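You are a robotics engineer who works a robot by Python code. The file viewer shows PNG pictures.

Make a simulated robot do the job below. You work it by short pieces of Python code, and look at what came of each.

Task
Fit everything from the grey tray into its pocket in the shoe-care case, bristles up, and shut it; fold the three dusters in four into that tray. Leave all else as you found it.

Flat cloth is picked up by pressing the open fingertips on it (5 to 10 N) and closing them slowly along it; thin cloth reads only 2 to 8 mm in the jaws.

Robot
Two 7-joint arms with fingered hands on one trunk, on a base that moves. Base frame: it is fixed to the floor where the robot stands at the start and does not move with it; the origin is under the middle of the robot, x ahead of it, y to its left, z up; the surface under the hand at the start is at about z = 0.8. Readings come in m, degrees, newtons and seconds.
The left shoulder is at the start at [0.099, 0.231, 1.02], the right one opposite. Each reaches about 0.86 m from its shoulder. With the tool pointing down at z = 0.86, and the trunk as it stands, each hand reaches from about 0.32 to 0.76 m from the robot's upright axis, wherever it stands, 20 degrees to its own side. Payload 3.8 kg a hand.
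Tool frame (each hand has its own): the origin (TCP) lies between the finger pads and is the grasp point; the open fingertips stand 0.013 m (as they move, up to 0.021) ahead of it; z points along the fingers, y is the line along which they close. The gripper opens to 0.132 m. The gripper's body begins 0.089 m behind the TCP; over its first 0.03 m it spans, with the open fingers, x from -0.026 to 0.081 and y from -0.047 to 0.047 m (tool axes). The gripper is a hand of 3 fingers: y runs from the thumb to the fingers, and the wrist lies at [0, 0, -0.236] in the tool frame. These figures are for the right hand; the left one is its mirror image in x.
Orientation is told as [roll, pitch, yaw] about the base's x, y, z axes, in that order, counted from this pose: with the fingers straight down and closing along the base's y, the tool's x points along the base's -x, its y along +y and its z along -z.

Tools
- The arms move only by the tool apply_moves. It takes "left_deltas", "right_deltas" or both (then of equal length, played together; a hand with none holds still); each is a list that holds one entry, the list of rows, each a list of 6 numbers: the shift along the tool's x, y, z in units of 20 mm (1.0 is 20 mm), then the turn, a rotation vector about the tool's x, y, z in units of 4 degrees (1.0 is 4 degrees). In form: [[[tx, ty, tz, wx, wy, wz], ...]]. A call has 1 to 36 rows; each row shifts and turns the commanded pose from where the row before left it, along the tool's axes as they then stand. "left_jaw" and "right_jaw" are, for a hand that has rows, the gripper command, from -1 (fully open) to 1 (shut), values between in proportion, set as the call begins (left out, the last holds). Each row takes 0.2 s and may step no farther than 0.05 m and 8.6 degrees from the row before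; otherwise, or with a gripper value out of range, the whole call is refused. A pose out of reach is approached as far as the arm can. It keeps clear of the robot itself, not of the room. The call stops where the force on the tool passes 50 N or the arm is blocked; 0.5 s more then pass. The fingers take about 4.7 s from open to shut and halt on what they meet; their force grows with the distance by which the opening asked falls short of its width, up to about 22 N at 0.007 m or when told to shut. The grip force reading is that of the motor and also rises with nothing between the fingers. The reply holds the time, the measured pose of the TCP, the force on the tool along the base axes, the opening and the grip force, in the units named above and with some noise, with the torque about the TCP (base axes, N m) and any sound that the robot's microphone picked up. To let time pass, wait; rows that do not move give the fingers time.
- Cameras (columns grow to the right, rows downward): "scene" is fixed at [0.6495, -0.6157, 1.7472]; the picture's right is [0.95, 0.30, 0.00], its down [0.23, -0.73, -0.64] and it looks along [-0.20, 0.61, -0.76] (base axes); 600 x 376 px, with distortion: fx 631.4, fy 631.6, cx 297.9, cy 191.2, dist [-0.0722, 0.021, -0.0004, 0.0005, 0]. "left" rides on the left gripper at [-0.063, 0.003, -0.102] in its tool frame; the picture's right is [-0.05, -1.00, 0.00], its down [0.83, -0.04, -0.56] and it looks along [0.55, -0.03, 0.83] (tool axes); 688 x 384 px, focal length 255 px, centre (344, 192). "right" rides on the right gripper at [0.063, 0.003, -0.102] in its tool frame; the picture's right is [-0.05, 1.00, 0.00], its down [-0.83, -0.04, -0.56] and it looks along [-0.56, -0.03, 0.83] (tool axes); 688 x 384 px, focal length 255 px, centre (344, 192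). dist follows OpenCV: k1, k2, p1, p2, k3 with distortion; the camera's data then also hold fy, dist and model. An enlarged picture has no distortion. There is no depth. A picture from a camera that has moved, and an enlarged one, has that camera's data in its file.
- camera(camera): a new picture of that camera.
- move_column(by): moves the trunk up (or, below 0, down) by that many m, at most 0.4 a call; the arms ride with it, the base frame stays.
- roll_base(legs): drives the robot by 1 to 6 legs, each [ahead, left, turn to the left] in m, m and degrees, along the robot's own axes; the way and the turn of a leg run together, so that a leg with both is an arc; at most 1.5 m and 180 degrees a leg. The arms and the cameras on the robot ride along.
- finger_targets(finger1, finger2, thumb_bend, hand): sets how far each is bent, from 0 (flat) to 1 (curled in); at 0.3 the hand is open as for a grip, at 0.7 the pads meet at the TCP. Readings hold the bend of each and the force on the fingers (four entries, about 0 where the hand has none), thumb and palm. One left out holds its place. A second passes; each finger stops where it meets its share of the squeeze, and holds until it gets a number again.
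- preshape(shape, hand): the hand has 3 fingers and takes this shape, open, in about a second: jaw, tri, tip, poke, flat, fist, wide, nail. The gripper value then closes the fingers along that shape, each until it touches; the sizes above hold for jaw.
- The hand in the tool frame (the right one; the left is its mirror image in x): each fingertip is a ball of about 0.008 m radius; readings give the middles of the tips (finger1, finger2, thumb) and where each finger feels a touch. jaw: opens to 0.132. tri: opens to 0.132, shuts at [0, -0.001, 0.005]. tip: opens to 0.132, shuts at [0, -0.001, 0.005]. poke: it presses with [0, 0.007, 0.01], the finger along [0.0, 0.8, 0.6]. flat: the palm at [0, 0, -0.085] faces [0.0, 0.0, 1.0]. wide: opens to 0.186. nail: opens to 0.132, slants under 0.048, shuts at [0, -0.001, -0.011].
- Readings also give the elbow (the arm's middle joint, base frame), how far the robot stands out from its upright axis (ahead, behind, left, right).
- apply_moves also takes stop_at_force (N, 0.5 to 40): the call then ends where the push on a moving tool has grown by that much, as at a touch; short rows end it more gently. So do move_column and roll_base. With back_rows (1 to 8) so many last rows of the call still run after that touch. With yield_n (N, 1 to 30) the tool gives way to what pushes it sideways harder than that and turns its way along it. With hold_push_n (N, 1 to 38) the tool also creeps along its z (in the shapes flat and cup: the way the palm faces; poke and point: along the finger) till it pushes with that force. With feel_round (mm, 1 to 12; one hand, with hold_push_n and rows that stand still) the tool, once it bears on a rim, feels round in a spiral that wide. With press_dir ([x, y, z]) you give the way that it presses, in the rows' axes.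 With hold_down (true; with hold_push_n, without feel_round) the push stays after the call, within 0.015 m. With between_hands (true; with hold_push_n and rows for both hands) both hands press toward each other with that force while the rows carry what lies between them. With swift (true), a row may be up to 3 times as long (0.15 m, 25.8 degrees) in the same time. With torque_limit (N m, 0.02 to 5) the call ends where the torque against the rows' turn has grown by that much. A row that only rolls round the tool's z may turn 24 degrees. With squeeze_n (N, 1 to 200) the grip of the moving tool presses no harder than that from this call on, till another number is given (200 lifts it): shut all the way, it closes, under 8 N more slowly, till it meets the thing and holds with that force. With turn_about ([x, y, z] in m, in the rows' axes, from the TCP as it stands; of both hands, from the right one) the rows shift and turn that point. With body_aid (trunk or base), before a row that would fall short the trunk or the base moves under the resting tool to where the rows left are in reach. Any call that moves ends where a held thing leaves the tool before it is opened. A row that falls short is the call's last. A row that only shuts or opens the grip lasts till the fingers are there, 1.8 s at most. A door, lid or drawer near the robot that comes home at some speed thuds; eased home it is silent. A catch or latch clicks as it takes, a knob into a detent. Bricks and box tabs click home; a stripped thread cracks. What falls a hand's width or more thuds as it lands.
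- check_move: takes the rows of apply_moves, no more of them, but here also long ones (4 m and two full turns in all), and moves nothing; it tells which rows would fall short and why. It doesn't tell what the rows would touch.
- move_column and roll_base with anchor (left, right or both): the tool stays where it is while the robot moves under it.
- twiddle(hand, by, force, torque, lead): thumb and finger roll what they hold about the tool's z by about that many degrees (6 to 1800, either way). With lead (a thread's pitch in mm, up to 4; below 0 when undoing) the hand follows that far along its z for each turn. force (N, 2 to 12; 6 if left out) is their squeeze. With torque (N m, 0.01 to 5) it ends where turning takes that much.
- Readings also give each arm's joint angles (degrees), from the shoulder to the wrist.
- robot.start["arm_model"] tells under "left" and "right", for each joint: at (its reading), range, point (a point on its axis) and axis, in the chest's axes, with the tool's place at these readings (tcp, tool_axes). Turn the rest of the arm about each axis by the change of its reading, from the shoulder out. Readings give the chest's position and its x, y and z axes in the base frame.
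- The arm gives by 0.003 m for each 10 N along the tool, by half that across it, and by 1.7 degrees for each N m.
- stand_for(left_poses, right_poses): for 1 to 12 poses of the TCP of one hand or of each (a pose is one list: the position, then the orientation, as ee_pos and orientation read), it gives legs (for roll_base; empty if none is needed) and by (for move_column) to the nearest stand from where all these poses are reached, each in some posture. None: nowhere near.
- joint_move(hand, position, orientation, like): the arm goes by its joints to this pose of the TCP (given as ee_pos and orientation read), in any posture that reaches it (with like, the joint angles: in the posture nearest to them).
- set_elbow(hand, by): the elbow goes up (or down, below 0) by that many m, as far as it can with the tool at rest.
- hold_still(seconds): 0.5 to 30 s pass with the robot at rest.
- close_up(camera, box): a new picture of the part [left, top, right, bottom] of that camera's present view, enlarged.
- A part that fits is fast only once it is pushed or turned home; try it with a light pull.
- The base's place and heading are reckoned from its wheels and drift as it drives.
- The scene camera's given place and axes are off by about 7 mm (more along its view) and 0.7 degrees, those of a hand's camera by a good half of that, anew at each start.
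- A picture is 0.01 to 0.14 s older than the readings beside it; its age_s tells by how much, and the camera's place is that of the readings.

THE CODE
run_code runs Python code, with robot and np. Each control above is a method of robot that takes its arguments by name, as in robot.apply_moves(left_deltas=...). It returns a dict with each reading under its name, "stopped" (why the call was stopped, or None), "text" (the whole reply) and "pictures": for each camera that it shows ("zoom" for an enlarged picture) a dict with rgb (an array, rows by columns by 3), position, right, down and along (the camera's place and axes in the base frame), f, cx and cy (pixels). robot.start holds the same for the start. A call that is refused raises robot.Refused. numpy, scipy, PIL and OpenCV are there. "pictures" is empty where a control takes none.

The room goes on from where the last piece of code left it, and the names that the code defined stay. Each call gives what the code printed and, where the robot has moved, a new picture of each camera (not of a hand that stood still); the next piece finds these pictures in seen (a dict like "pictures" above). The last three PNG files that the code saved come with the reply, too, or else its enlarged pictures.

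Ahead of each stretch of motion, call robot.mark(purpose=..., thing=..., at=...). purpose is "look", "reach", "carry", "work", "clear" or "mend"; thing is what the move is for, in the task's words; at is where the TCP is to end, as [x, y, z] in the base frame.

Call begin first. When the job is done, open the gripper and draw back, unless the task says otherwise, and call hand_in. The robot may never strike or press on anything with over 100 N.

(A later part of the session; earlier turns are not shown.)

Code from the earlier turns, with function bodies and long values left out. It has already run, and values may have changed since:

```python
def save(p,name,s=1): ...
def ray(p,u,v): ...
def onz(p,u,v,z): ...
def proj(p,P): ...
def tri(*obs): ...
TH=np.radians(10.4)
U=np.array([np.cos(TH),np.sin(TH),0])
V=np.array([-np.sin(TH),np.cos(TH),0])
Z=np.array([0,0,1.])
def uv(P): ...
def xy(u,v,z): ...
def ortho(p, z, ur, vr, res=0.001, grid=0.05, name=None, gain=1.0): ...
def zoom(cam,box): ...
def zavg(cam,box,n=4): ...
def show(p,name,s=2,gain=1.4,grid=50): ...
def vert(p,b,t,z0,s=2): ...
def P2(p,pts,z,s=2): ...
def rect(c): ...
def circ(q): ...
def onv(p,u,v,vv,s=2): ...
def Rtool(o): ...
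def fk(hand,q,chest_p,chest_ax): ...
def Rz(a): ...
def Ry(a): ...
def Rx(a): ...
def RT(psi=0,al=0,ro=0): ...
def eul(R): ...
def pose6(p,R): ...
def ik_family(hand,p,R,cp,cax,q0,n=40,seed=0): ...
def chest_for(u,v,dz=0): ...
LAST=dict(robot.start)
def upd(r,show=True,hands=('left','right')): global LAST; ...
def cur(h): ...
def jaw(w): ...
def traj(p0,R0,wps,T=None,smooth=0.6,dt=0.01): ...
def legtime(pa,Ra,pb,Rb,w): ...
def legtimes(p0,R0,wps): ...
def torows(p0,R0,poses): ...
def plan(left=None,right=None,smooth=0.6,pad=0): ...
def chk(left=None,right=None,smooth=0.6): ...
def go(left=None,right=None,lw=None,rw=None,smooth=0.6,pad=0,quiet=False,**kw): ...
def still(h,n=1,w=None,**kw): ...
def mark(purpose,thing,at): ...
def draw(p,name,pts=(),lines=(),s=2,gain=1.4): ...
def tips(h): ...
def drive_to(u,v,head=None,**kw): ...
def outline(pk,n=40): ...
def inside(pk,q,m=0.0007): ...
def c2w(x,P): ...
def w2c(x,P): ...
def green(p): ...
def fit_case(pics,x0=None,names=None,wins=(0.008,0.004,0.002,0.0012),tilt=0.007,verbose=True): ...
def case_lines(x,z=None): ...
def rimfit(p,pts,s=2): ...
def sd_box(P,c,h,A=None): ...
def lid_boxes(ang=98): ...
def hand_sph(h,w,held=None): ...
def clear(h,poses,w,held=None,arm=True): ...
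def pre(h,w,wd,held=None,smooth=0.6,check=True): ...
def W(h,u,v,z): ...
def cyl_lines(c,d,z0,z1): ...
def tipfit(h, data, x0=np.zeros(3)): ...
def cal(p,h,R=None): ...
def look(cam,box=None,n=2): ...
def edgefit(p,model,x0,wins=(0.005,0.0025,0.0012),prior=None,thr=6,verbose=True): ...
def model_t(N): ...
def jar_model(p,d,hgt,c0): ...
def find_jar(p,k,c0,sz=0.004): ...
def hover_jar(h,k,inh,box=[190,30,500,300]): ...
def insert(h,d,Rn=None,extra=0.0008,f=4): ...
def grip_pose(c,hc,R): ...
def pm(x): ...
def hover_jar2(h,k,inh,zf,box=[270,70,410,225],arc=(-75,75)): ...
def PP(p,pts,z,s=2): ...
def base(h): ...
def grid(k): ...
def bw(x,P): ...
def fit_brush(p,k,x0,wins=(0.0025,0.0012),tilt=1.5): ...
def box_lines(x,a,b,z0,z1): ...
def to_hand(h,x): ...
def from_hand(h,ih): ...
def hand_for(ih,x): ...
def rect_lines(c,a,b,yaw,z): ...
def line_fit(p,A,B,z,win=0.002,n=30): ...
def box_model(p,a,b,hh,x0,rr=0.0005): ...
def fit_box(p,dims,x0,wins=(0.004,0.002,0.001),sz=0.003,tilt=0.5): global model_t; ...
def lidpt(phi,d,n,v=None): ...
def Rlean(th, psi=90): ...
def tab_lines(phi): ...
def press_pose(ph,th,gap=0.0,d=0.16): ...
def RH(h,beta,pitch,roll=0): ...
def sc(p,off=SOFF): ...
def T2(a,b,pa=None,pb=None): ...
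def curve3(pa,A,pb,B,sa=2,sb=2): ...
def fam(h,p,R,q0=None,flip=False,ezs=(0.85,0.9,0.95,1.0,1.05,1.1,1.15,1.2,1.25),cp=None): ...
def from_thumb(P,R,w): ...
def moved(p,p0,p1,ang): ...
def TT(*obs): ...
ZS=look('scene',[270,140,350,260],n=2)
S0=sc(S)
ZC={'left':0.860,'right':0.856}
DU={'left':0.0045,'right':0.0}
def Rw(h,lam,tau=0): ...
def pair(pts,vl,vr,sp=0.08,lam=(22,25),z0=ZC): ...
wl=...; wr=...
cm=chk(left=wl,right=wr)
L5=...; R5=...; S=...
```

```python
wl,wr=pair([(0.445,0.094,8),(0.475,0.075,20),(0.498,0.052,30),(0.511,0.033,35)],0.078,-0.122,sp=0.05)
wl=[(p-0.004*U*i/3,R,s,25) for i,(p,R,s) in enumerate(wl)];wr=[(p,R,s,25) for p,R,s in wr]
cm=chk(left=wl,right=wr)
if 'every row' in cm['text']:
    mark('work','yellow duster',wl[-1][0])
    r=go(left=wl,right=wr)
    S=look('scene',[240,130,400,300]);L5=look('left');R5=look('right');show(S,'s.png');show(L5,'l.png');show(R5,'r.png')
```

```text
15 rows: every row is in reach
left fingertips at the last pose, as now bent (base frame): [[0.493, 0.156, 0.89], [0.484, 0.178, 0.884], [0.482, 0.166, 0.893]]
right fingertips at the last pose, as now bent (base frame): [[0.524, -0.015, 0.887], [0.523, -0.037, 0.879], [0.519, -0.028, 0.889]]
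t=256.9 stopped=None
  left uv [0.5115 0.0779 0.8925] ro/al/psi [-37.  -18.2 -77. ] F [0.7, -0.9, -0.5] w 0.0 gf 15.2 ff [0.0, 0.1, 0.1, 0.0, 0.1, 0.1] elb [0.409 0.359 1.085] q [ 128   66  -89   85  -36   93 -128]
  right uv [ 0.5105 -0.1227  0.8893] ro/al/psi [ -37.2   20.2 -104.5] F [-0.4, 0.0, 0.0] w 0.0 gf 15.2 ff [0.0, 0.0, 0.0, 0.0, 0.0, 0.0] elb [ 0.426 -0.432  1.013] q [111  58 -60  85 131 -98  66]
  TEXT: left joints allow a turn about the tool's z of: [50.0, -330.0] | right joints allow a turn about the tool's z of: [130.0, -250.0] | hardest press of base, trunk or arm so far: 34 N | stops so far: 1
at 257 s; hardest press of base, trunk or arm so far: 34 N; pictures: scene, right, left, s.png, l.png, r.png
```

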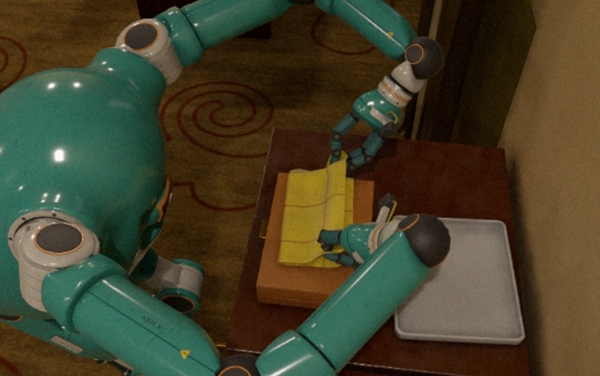

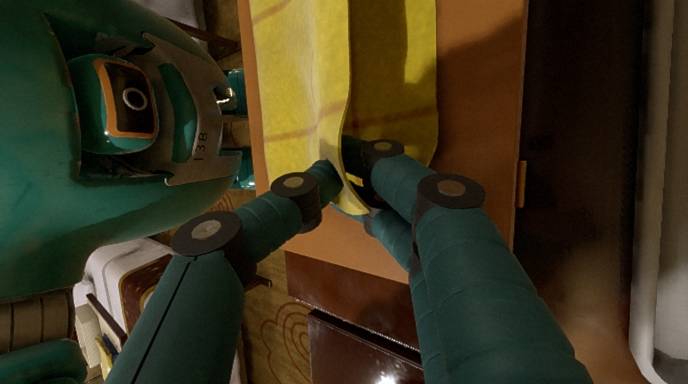

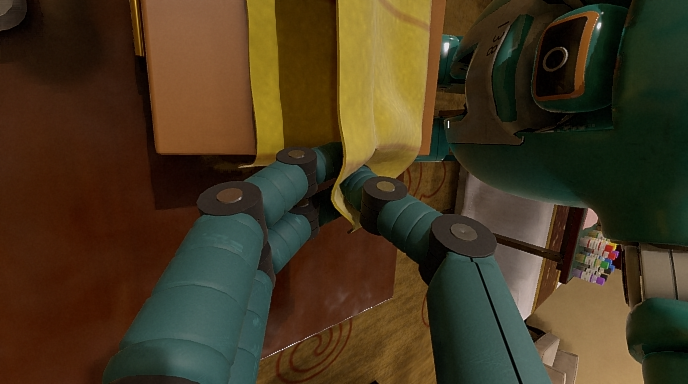

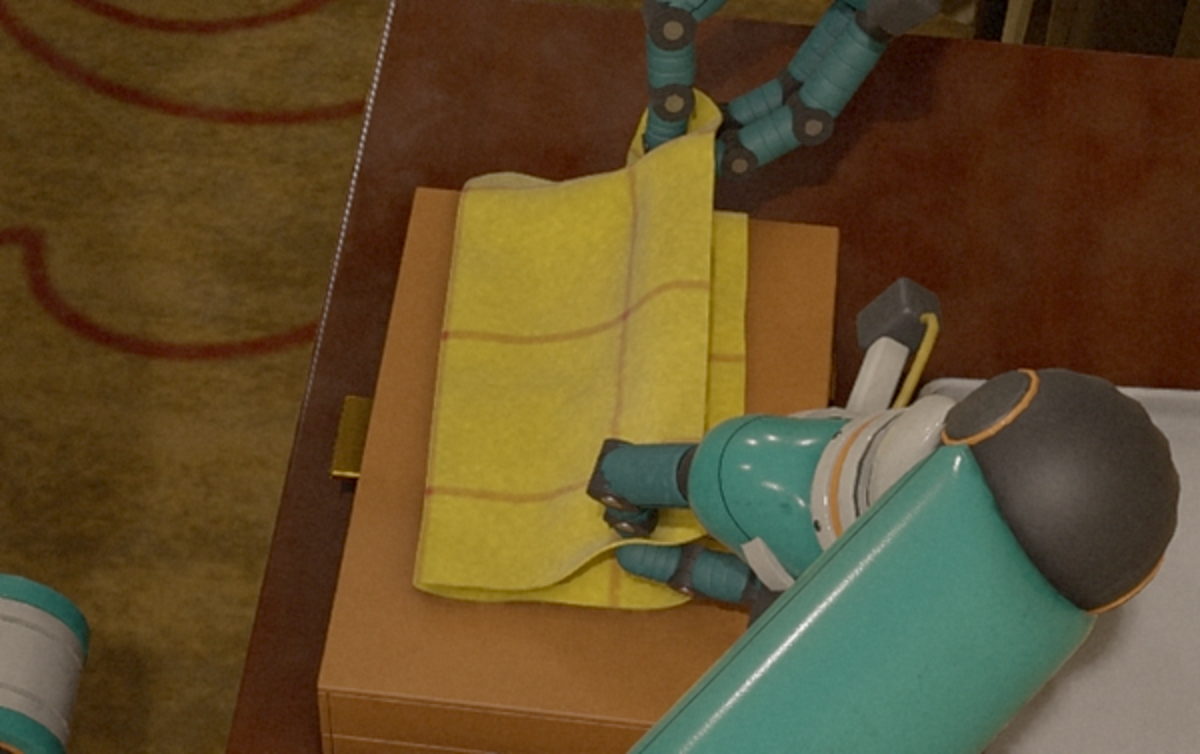

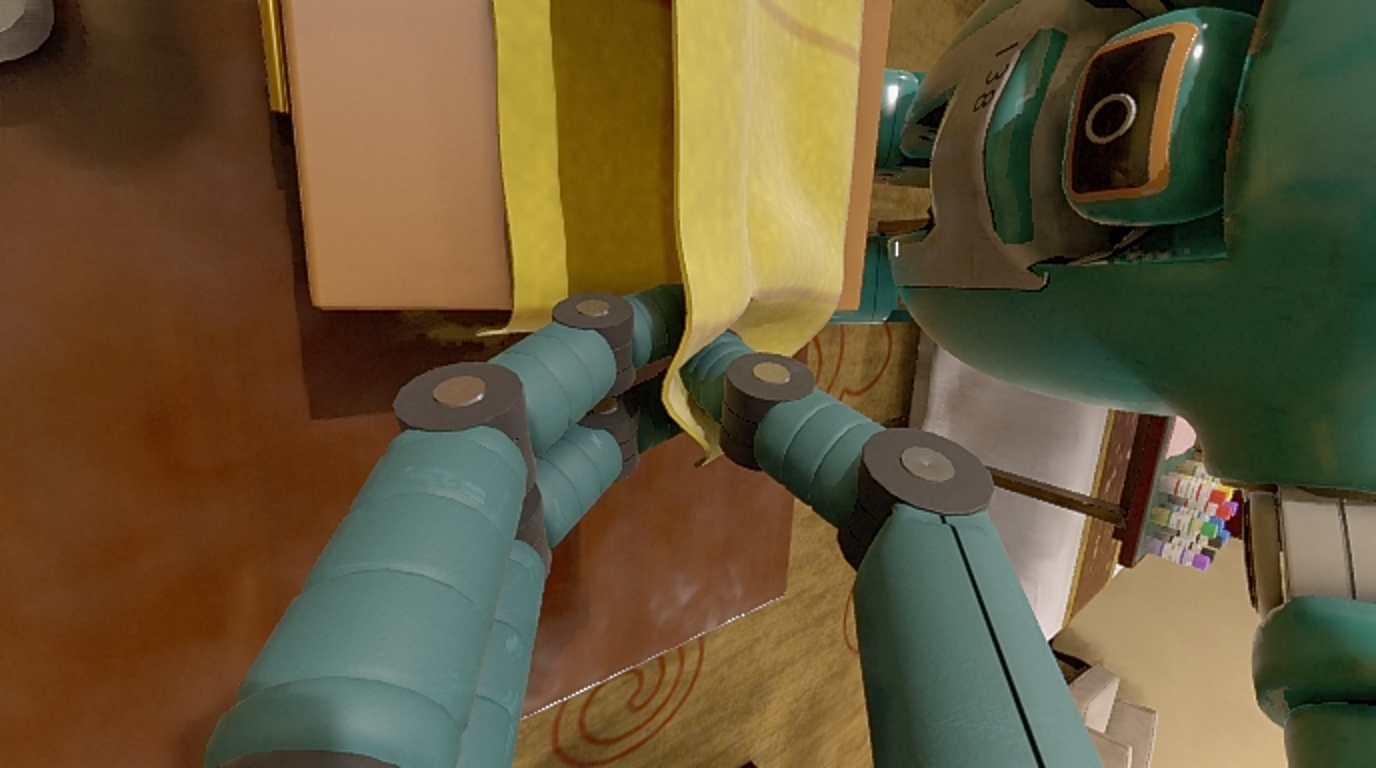

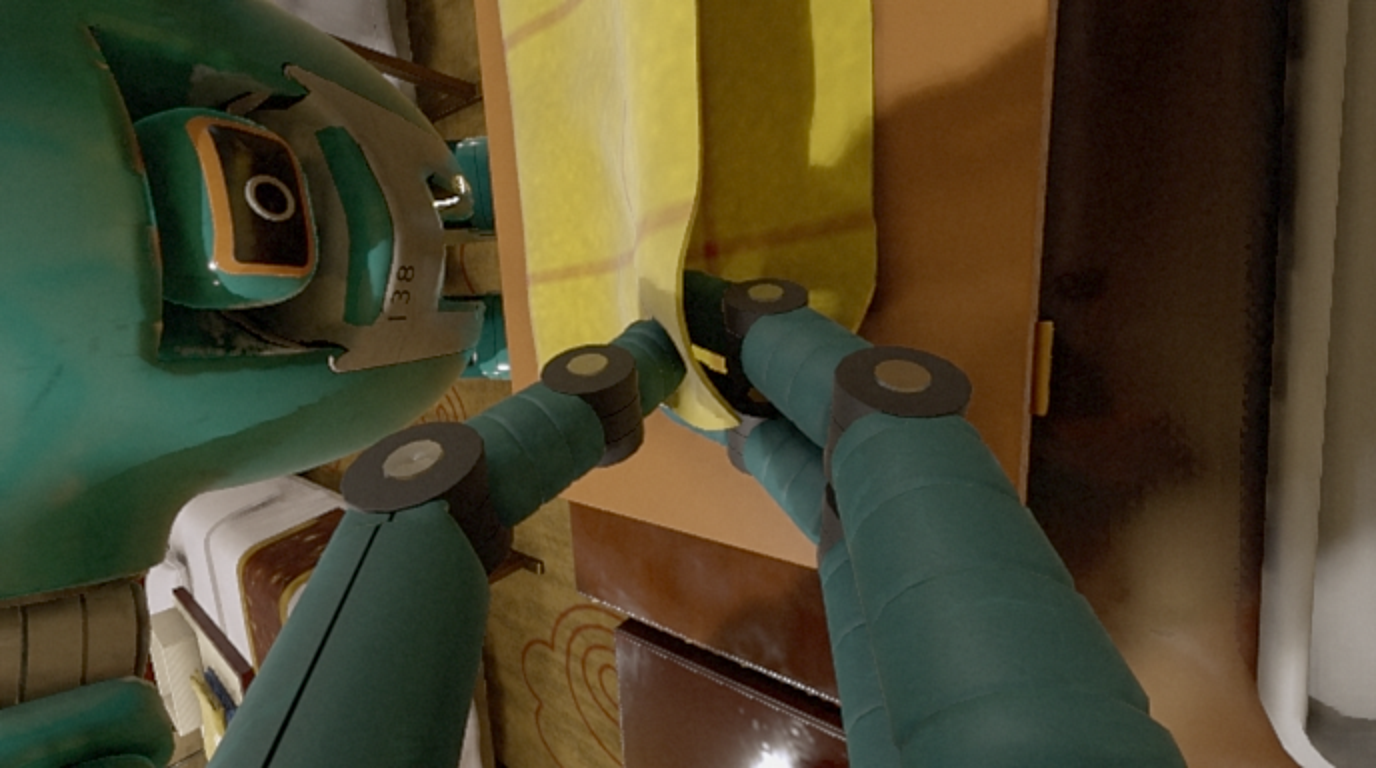

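```python
pl,Rl=cur('left');pr,Rr=cur('right')
wl=[(pl+xy(0.035,0.005,0.006),Rl,0.06),(pl+xy(0.05,0.01,0.05),Rw('left',18,20),0.10),(xy(0.51,0.03,0.975),RT(-45,-5),0.12,45),(xy(0.483,-0.016,0.94),RT(0,0),0.12,45)]
wr=[(pr+xy(0.035,-0.005,0.006),Rr,0.06),(pr+xy(0.05,-0.02,0.05),Rw('right',22,20),0.10),(xy(0.53,-0.24,0.985),Rw('right',22,5),0.12),(xy(0.50,-0.33,0.98),RT(-90,15),0.12)]
cm=chk(left=wl,right=wr)
if 'every row' in cm['text']:
    mark('clear','yellow duster',wl[1][0])
    r=still(('left','right'),1,w=0.016)
    r=go(left=wl,right=wr)
    S=look('scene',[240,130,400,300]);L5=look('left');R5=look('right');show(S,'s.png');show(L5,'l.png');show(R5,'r.png')
```

```text
19 rows: every row is in reach
left fingertips at the last pose, as now bent (base frame): [[0.489, 0.078, 0.934], [0.466, 0.072, 0.935], [0.479, 0.066, 0.935]]
right fingertips at the last pose, as now bent (base frame): [[0.553, -0.22, 0.976], [0.556, -0.244, 0.971], [0.547, -0.234, 0.976]]
t=258.0 stopped=None
  left uv [0.5114 0.0781 0.8926] ro/al/psi [-37.  -18.2 -77. ] F [0.6, -0.6, -0.5] w 0.0175 gf 0.2 ff [0.0, 0.0, 0.1, 0.1, 0.0, 0.0] elb [0.408 0.359 1.086] q [ 128   66  -89   85  -36   93 -128]
  right uv [ 0.5111 -0.1229  0.889 ] ro/al/psi [ -37.6   20.1 -104.7] F [0.0, -0.5, 0.0] w 0.0168 gf 0.1 ff [0.0, 0.1, 0.0, 0.0, 0.0, 0.0] elb [ 0.427 -0.43   1.012] q [111  58 -60  84 131 -98  66]
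  TEXT: left joints allow a turn about the tool's z of: [50.0, -330.0] | right joints allow a turn about the tool's z of: [130.0, -250.0] | hardest press of base, trunk or arm so far: 34 N | stops so far: 1
Traceback (most recent call last):
  File "code131", line 8, in <module>
    r=go(left=wl,right=wr)
  File "code12", line 77, in go
    r=robot.apply_moves(**k,**kw)
Refused: row 9 steps farther than a row can; nothing moved
at 258 s; hardest press of base, trunk or arm so far: 34 N; pictures: scene, right, left
```

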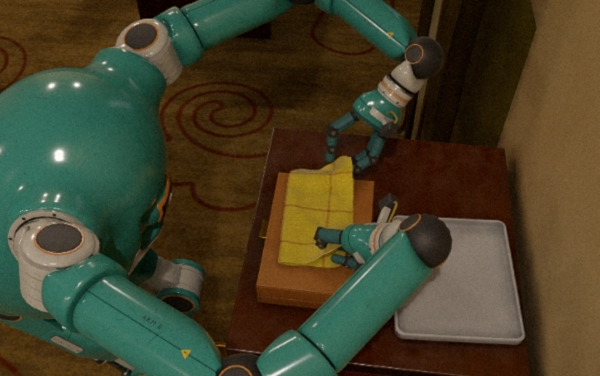

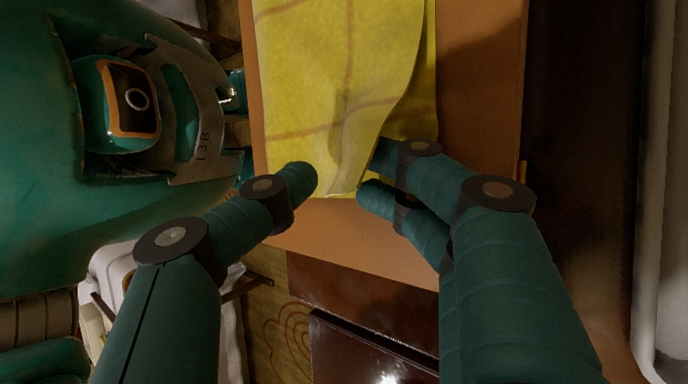

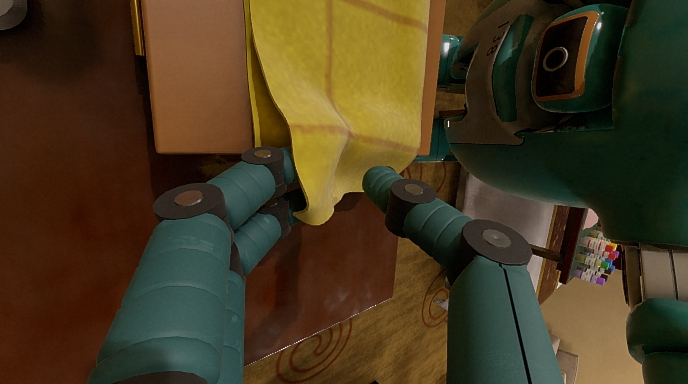

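```python
wl=[(pl+xy(0.035,0.005,0.006),Rl,0.06),(pl+xy(0.05,0.01,0.05),Rw('left',18,20),0.10),(xy(0.51,0.03,0.975),RT(-45,-5),0.12,37),(xy(0.483,-0.016,0.94),RT(0,0),0.12,37)]
r=go(left=wl,right=wr)
S=look('scene',[240,130,400,300]);L5=look('left');R5=look('right');show(S,'s.png');show(L5,'l.png');show(R5,'r.png')
```

```text
t=263.1 stopped=None
  left uv [ 0.4831 -0.0157  0.9401] ro/al/psi [0.3 0.2 0. ] F [0.4, 0.1, -0.7] w 0.0164 gf 0.1 ff [0.1, 0.0, 0.0, 0.1, 0.0, 0.0] elb [0.402 0.271 1.191] q [152  53 -93 104 -59  85 -11]
  right uv [ 0.4997 -0.3298  0.9807] ro/al/psi [  0.1  15.  -90.3] F [0.1, 0.1, 0.1] w 0.0166 gf 0.0 ff [0.0, 0.1, 0.0, 0.0, 0.0, 0.1] elb [ 0.283 -0.558  1.087] q [ 113   94  -50  105  121 -102   47]
  TEXT: left joints allow a turn about the tool's z of: [170.0, -190.0] | right joints allow a turn about the tool's z of: [120.0, -220.0] | hardest press of base, trunk or arm so far: 34 N | stops so far: 1
at 263 s; hardest press of base, trunk or arm so far: 34 N; pictures: scene, right, left, s.png, l.png, r.png
```

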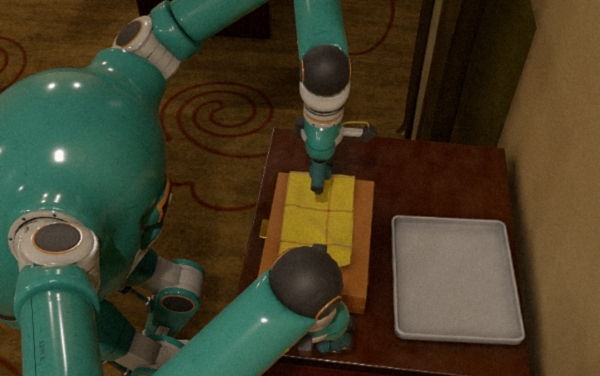

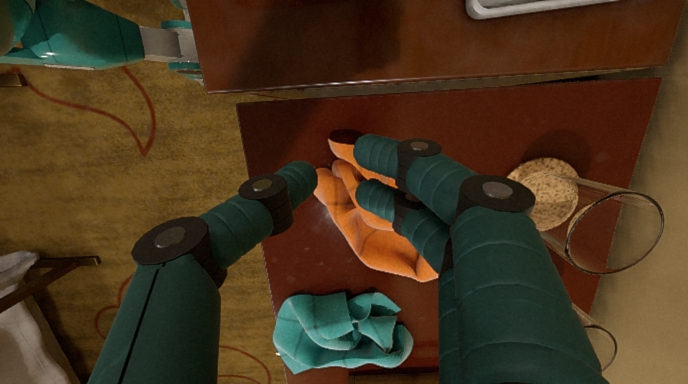

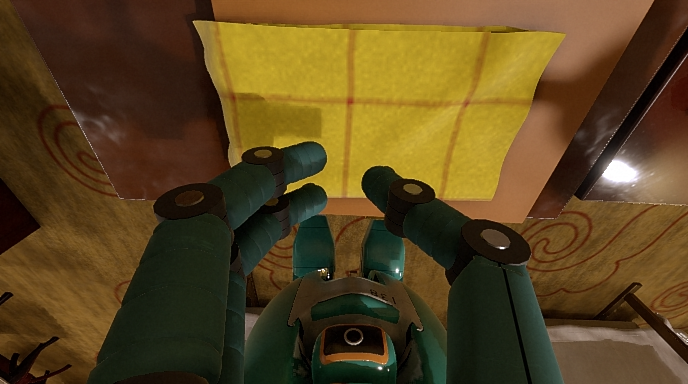

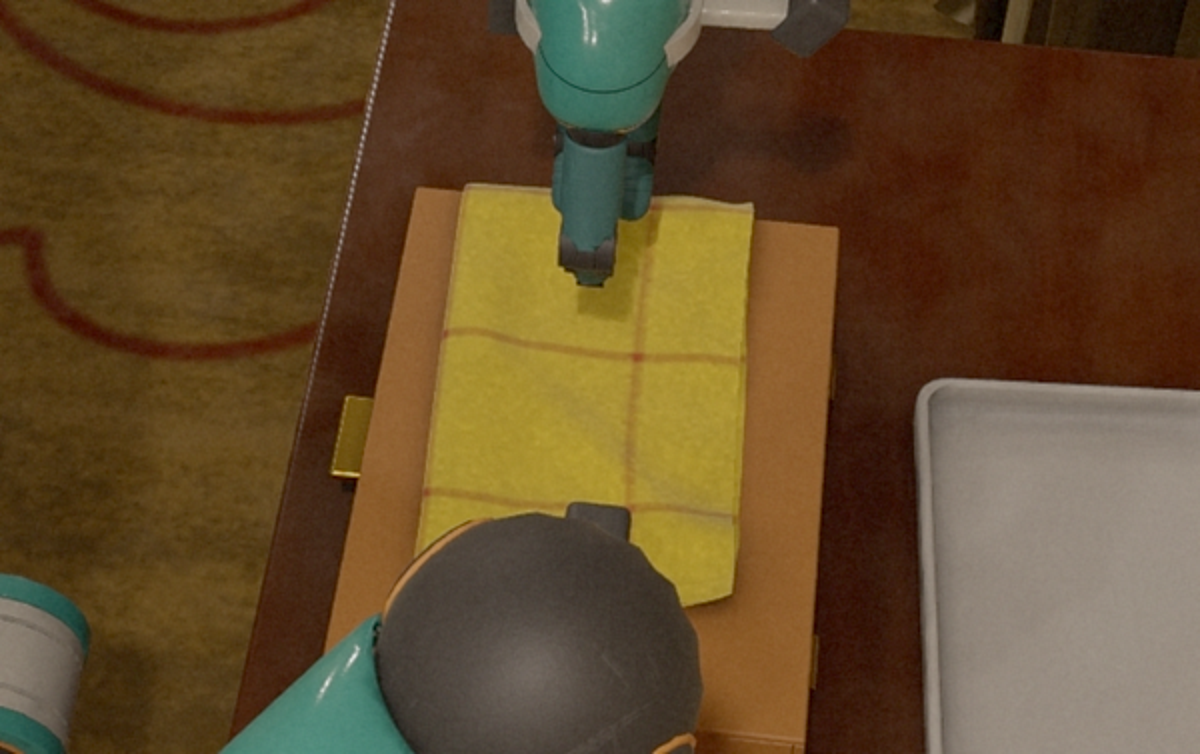

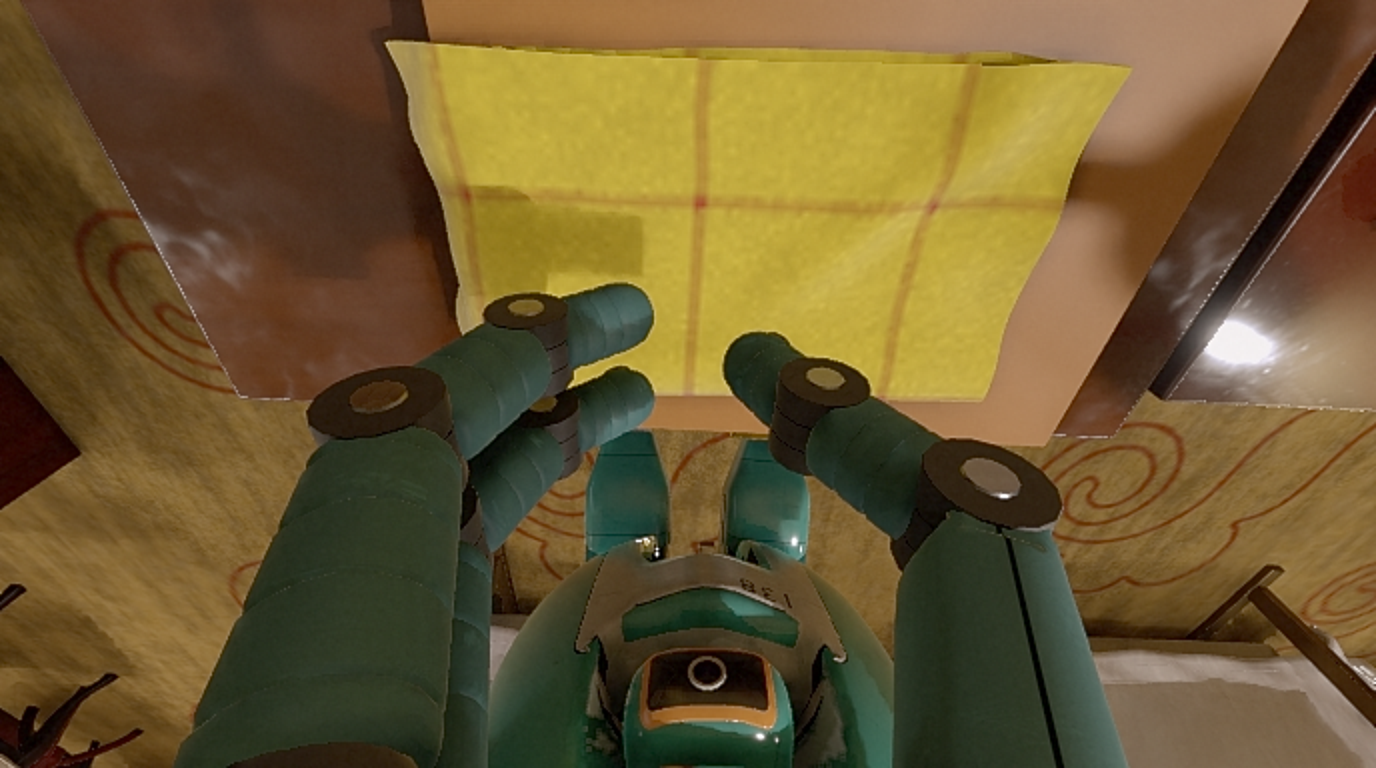

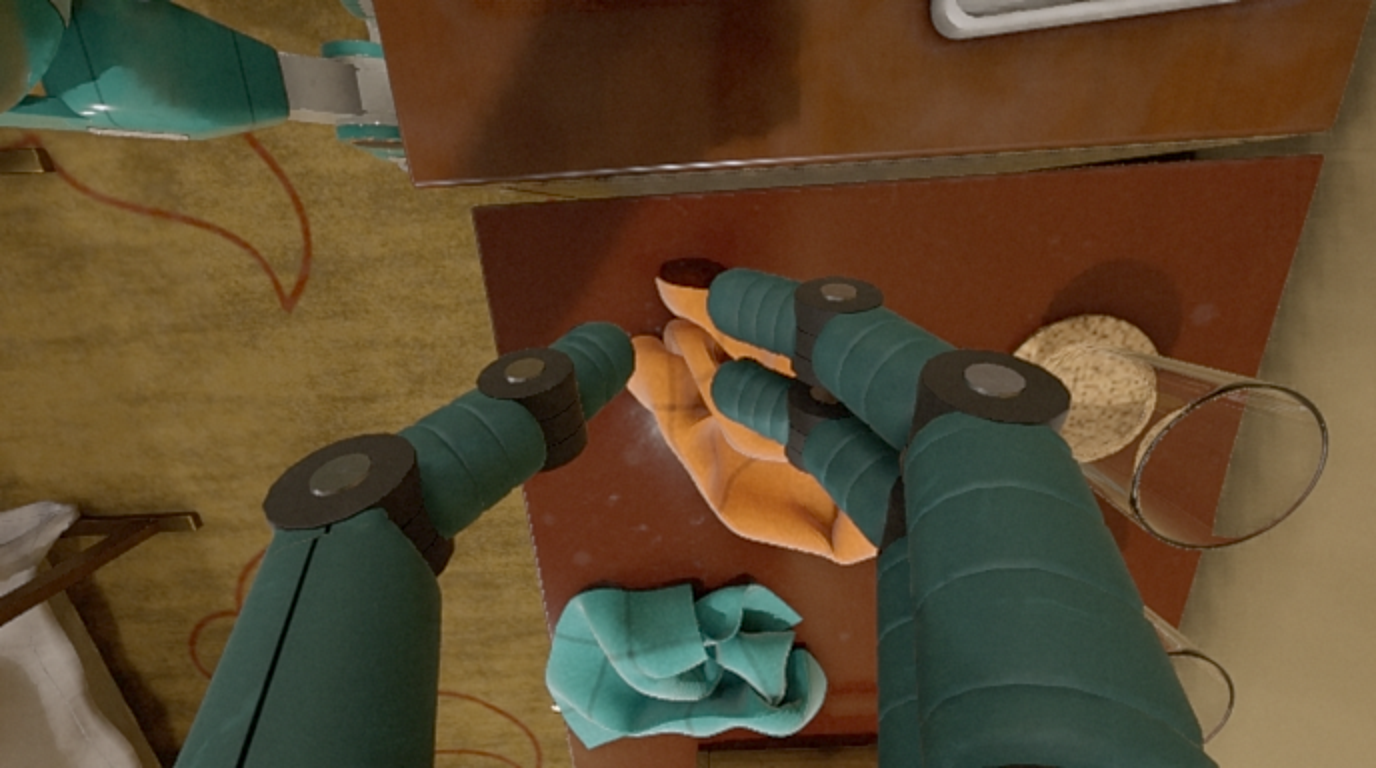

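```python
RO5=R5
print(P2(L5,[(703,60),(700,203),(691,396),(1130,68),(985,400),(430,48),(972,66),(932,208),(465,195)],ZC['left']+0.005))
Z_=look('left',[440,0,600,100]);show(Z_,'z.png')
```

```text
[[ 0.5435 -0.0167  0.865 ]
 [ 0.5035 -0.0185  0.865 ]
 [ 0.4251 -0.0199  0.865 ]
 [ 0.5481 -0.14    0.865 ]
 [ 0.43   -0.1428  0.865 ]
 [ 0.5423  0.0613  0.865 ]
 [ 0.5462 -0.0944  0.865 ]
 [ 0.5061 -0.0957  0.865 ]
 [ 0.5018  0.0591  0.865 ]]
at 263 s; hardest press of base, trunk or arm so far: 34 N; pictures: z.png
```

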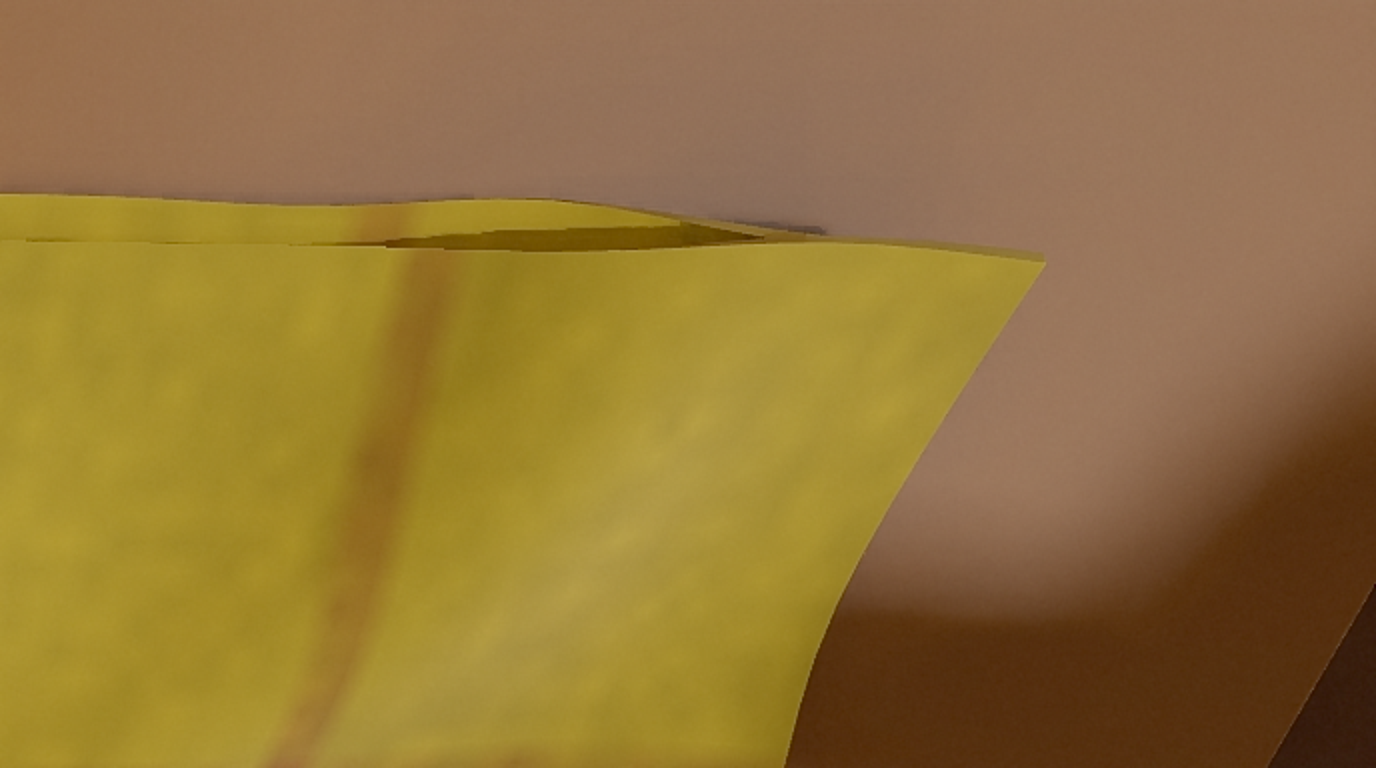

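```python
pt=xy(0.487,-0.0185,0.881)
mark('reach','yellow duster',pt)
r=go(left=[(pt,RT(1.5,0),0.06)],lw=0.034)
r=still('left',4,hold_push_n=6)
L5=look('left');show(L5,'l.png');print([np.round(uv(t),4) for t in tips('left')])
```

```text
t=265.4 stopped=None
  left uv [ 0.4866 -0.0187  0.8808] ro/al/psi [0.  0.1 1.5] F [0.2, 0.1, -0.6] w 0.0337 gf 0.2 ff [0.0, 0.0, 0.0, 0.0, 0.0, 0.0] elb [0.418 0.269 1.165] q [147  52 -95 107 -65  78  -7]
  TEXT: left joints allow a turn about the tool's z of: [170.0, -190.0] | hardest press of base, trunk or arm so far: 34 N | stops so far: 1
t=266.7 stopped=None
  left uv [ 0.487  -0.019   0.8747] ro/al/psi [-0.1  0.   1.5] F [-0.1, 1.3, 8.0] w 0.0347 gf 0.1 ff [0.0, 0.0, 0.0, 0.0, 0.1, 0.1] elb [0.419 0.268 1.162] q [146  51 -95 108 -65  78  -6]
  TEXT: left joints allow a turn about the tool's z of: [170.0, -190.0] | hardest press of base, trunk or arm so far: 34 N | stops so far: 1
[array([0.4981, 0.0062, 0.8703]), array([0.4739, 0.006 , 0.8703]), array([ 0.4882, -0.0449,  0.8706])]
at 267 s; hardest press of base, trunk or arm so far: 34 N; pictures: scene, left, l.png
```

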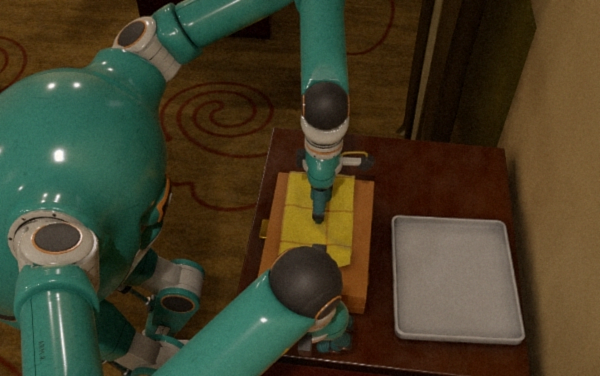

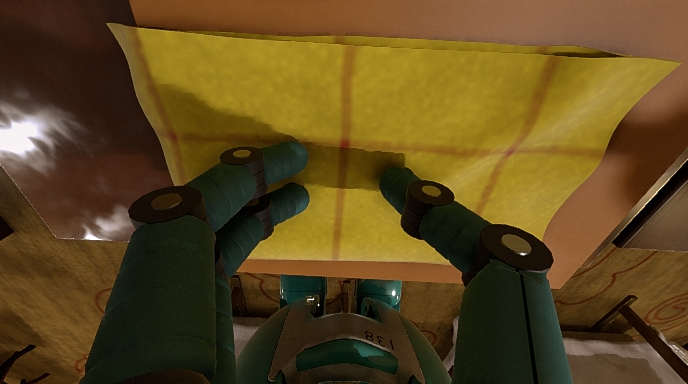

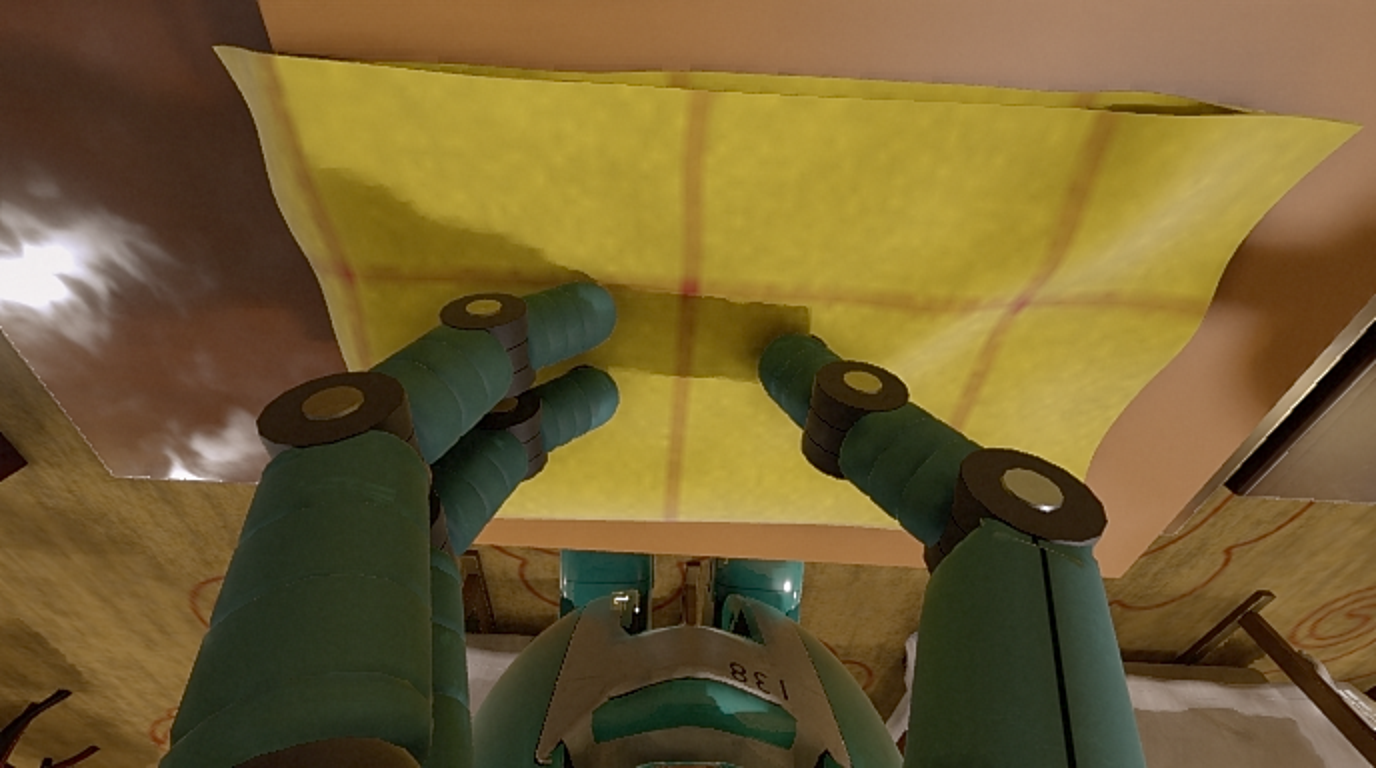

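```python
r=still('left',1,w=0,hold_push_n=6,squeeze_n=15)
print(LAST['left_fingertips'])
L5=look('left');show(L5,'l.png');S=look('scene',[240,130,400,300]);show(S,'s.png')
```

```text
t=269.6 stopped=None
  left uv [ 0.4863 -0.0199  0.8747] ro/al/psi [-0.3  0.1  1.5] F [0.1, -0.7, 5.1] w 0.0007 gf 14.9 ff [0.1, 0.0, 0.0, 0.0, 0.0, 0.0] elb [0.42  0.269 1.162] q [146  52 -95 108 -65  78  -6]
  TEXT: left joints allow a turn about the tool's z of: [170.0, -190.0] | hardest press of base, trunk or arm so far: 34 N | stops so far: 1
[[-0.0109, 0.0023, 0.0039], [0.0119, 0.0011, 0.0048], [0.0002, -0.0143, 0.0039]]
at 270 s; hardest press of base, trunk or arm so far: 34 N; pictures: scene, left, l.png, s.png
```

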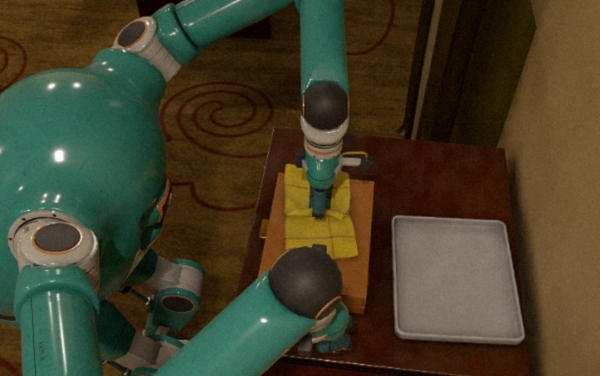

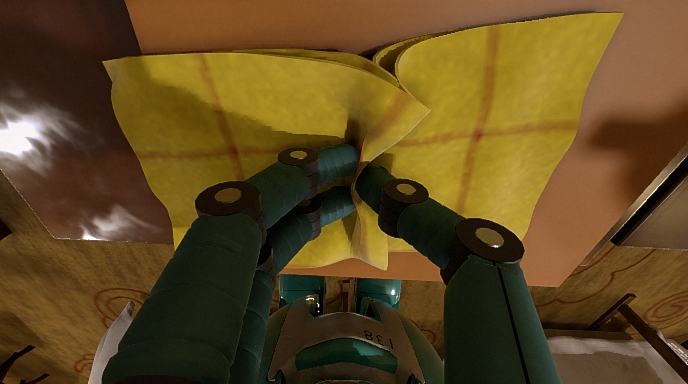

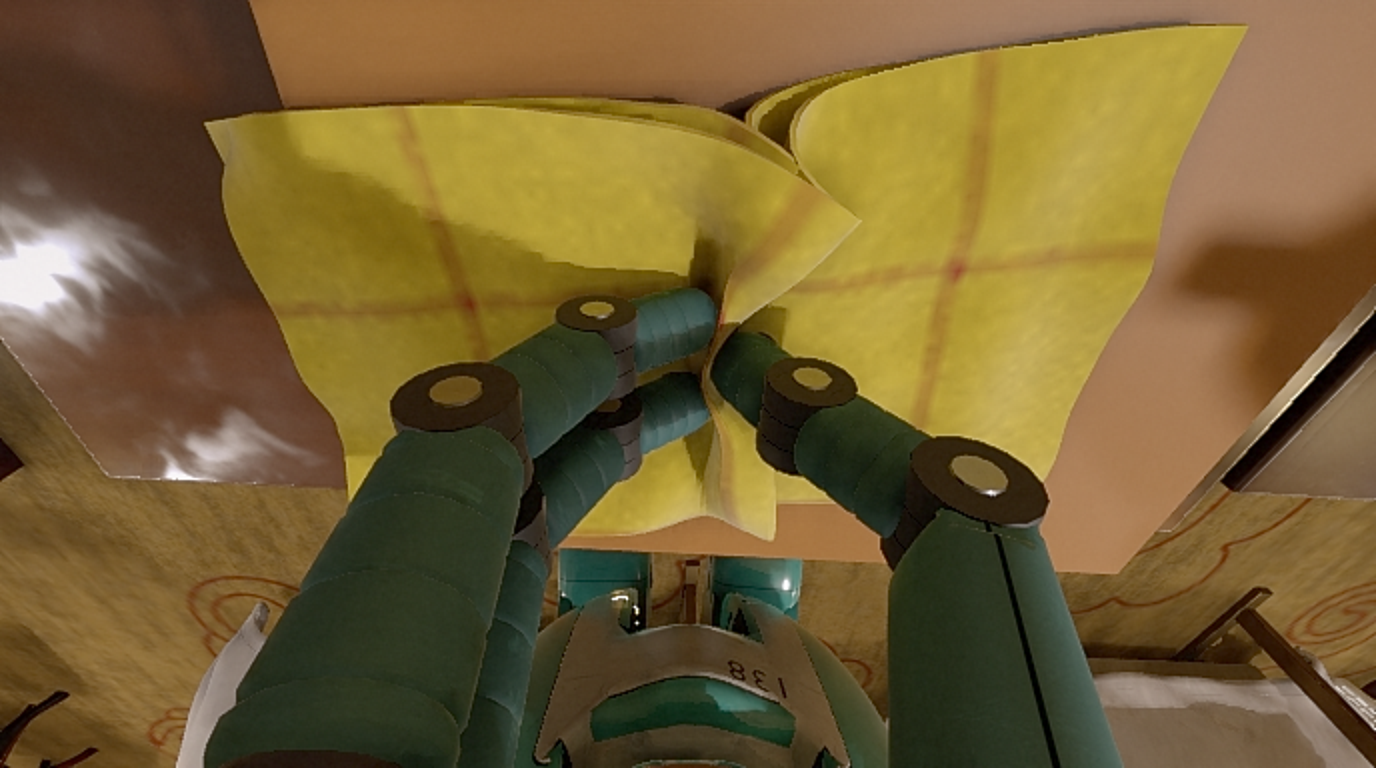

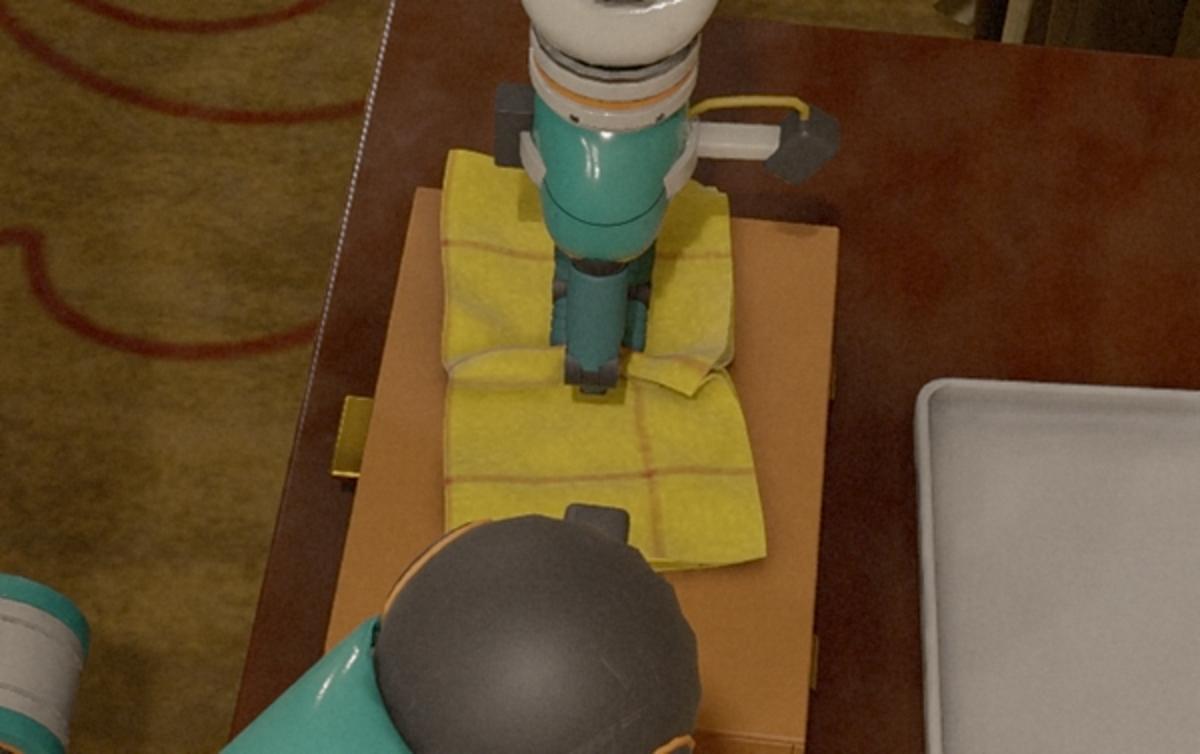

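```python
p,R=cur('left')
mark('carry','yellow duster',xy(0.725,-0.03,0.84))
r=go(left=[(p+0.03*Z,R,0.05),(xy(0.50,-0.02,1.0),R,0.10)],pad=1)
print(LAST['left_fingertips'])
L5=look('left');show(L5,'l.png');S=look('scene',[250,100,400,270]);show(S,'s.png')
```

```text
t=272.1 stopped=None
  left uv [ 0.5008 -0.0187  0.9979] ro/al/psi [-0.2  0.2  1.4] F [0.2, 0.3, -0.7] w 0.0003 gf 14.3 ff [0.1, 0.1, 0.0, 0.0, 0.0, 0.0] elb [0.397 0.261 1.203] q [155  51 -89  94 -56  93 -14]
  TEXT: left joints allow a turn about the tool's z of: [160.0, -190.0] | hardest press of base, trunk or arm so far: 34 N | stops so far: 1
[[-0.0109, 0.0023, 0.0039], [0.0119, 0.0011, 0.0048], [0.0004, -0.013, 0.0038]]
at 273 s; hardest press of base, trunk or arm so far: 34 N; pictures: scene, left, l.png, s.png
```

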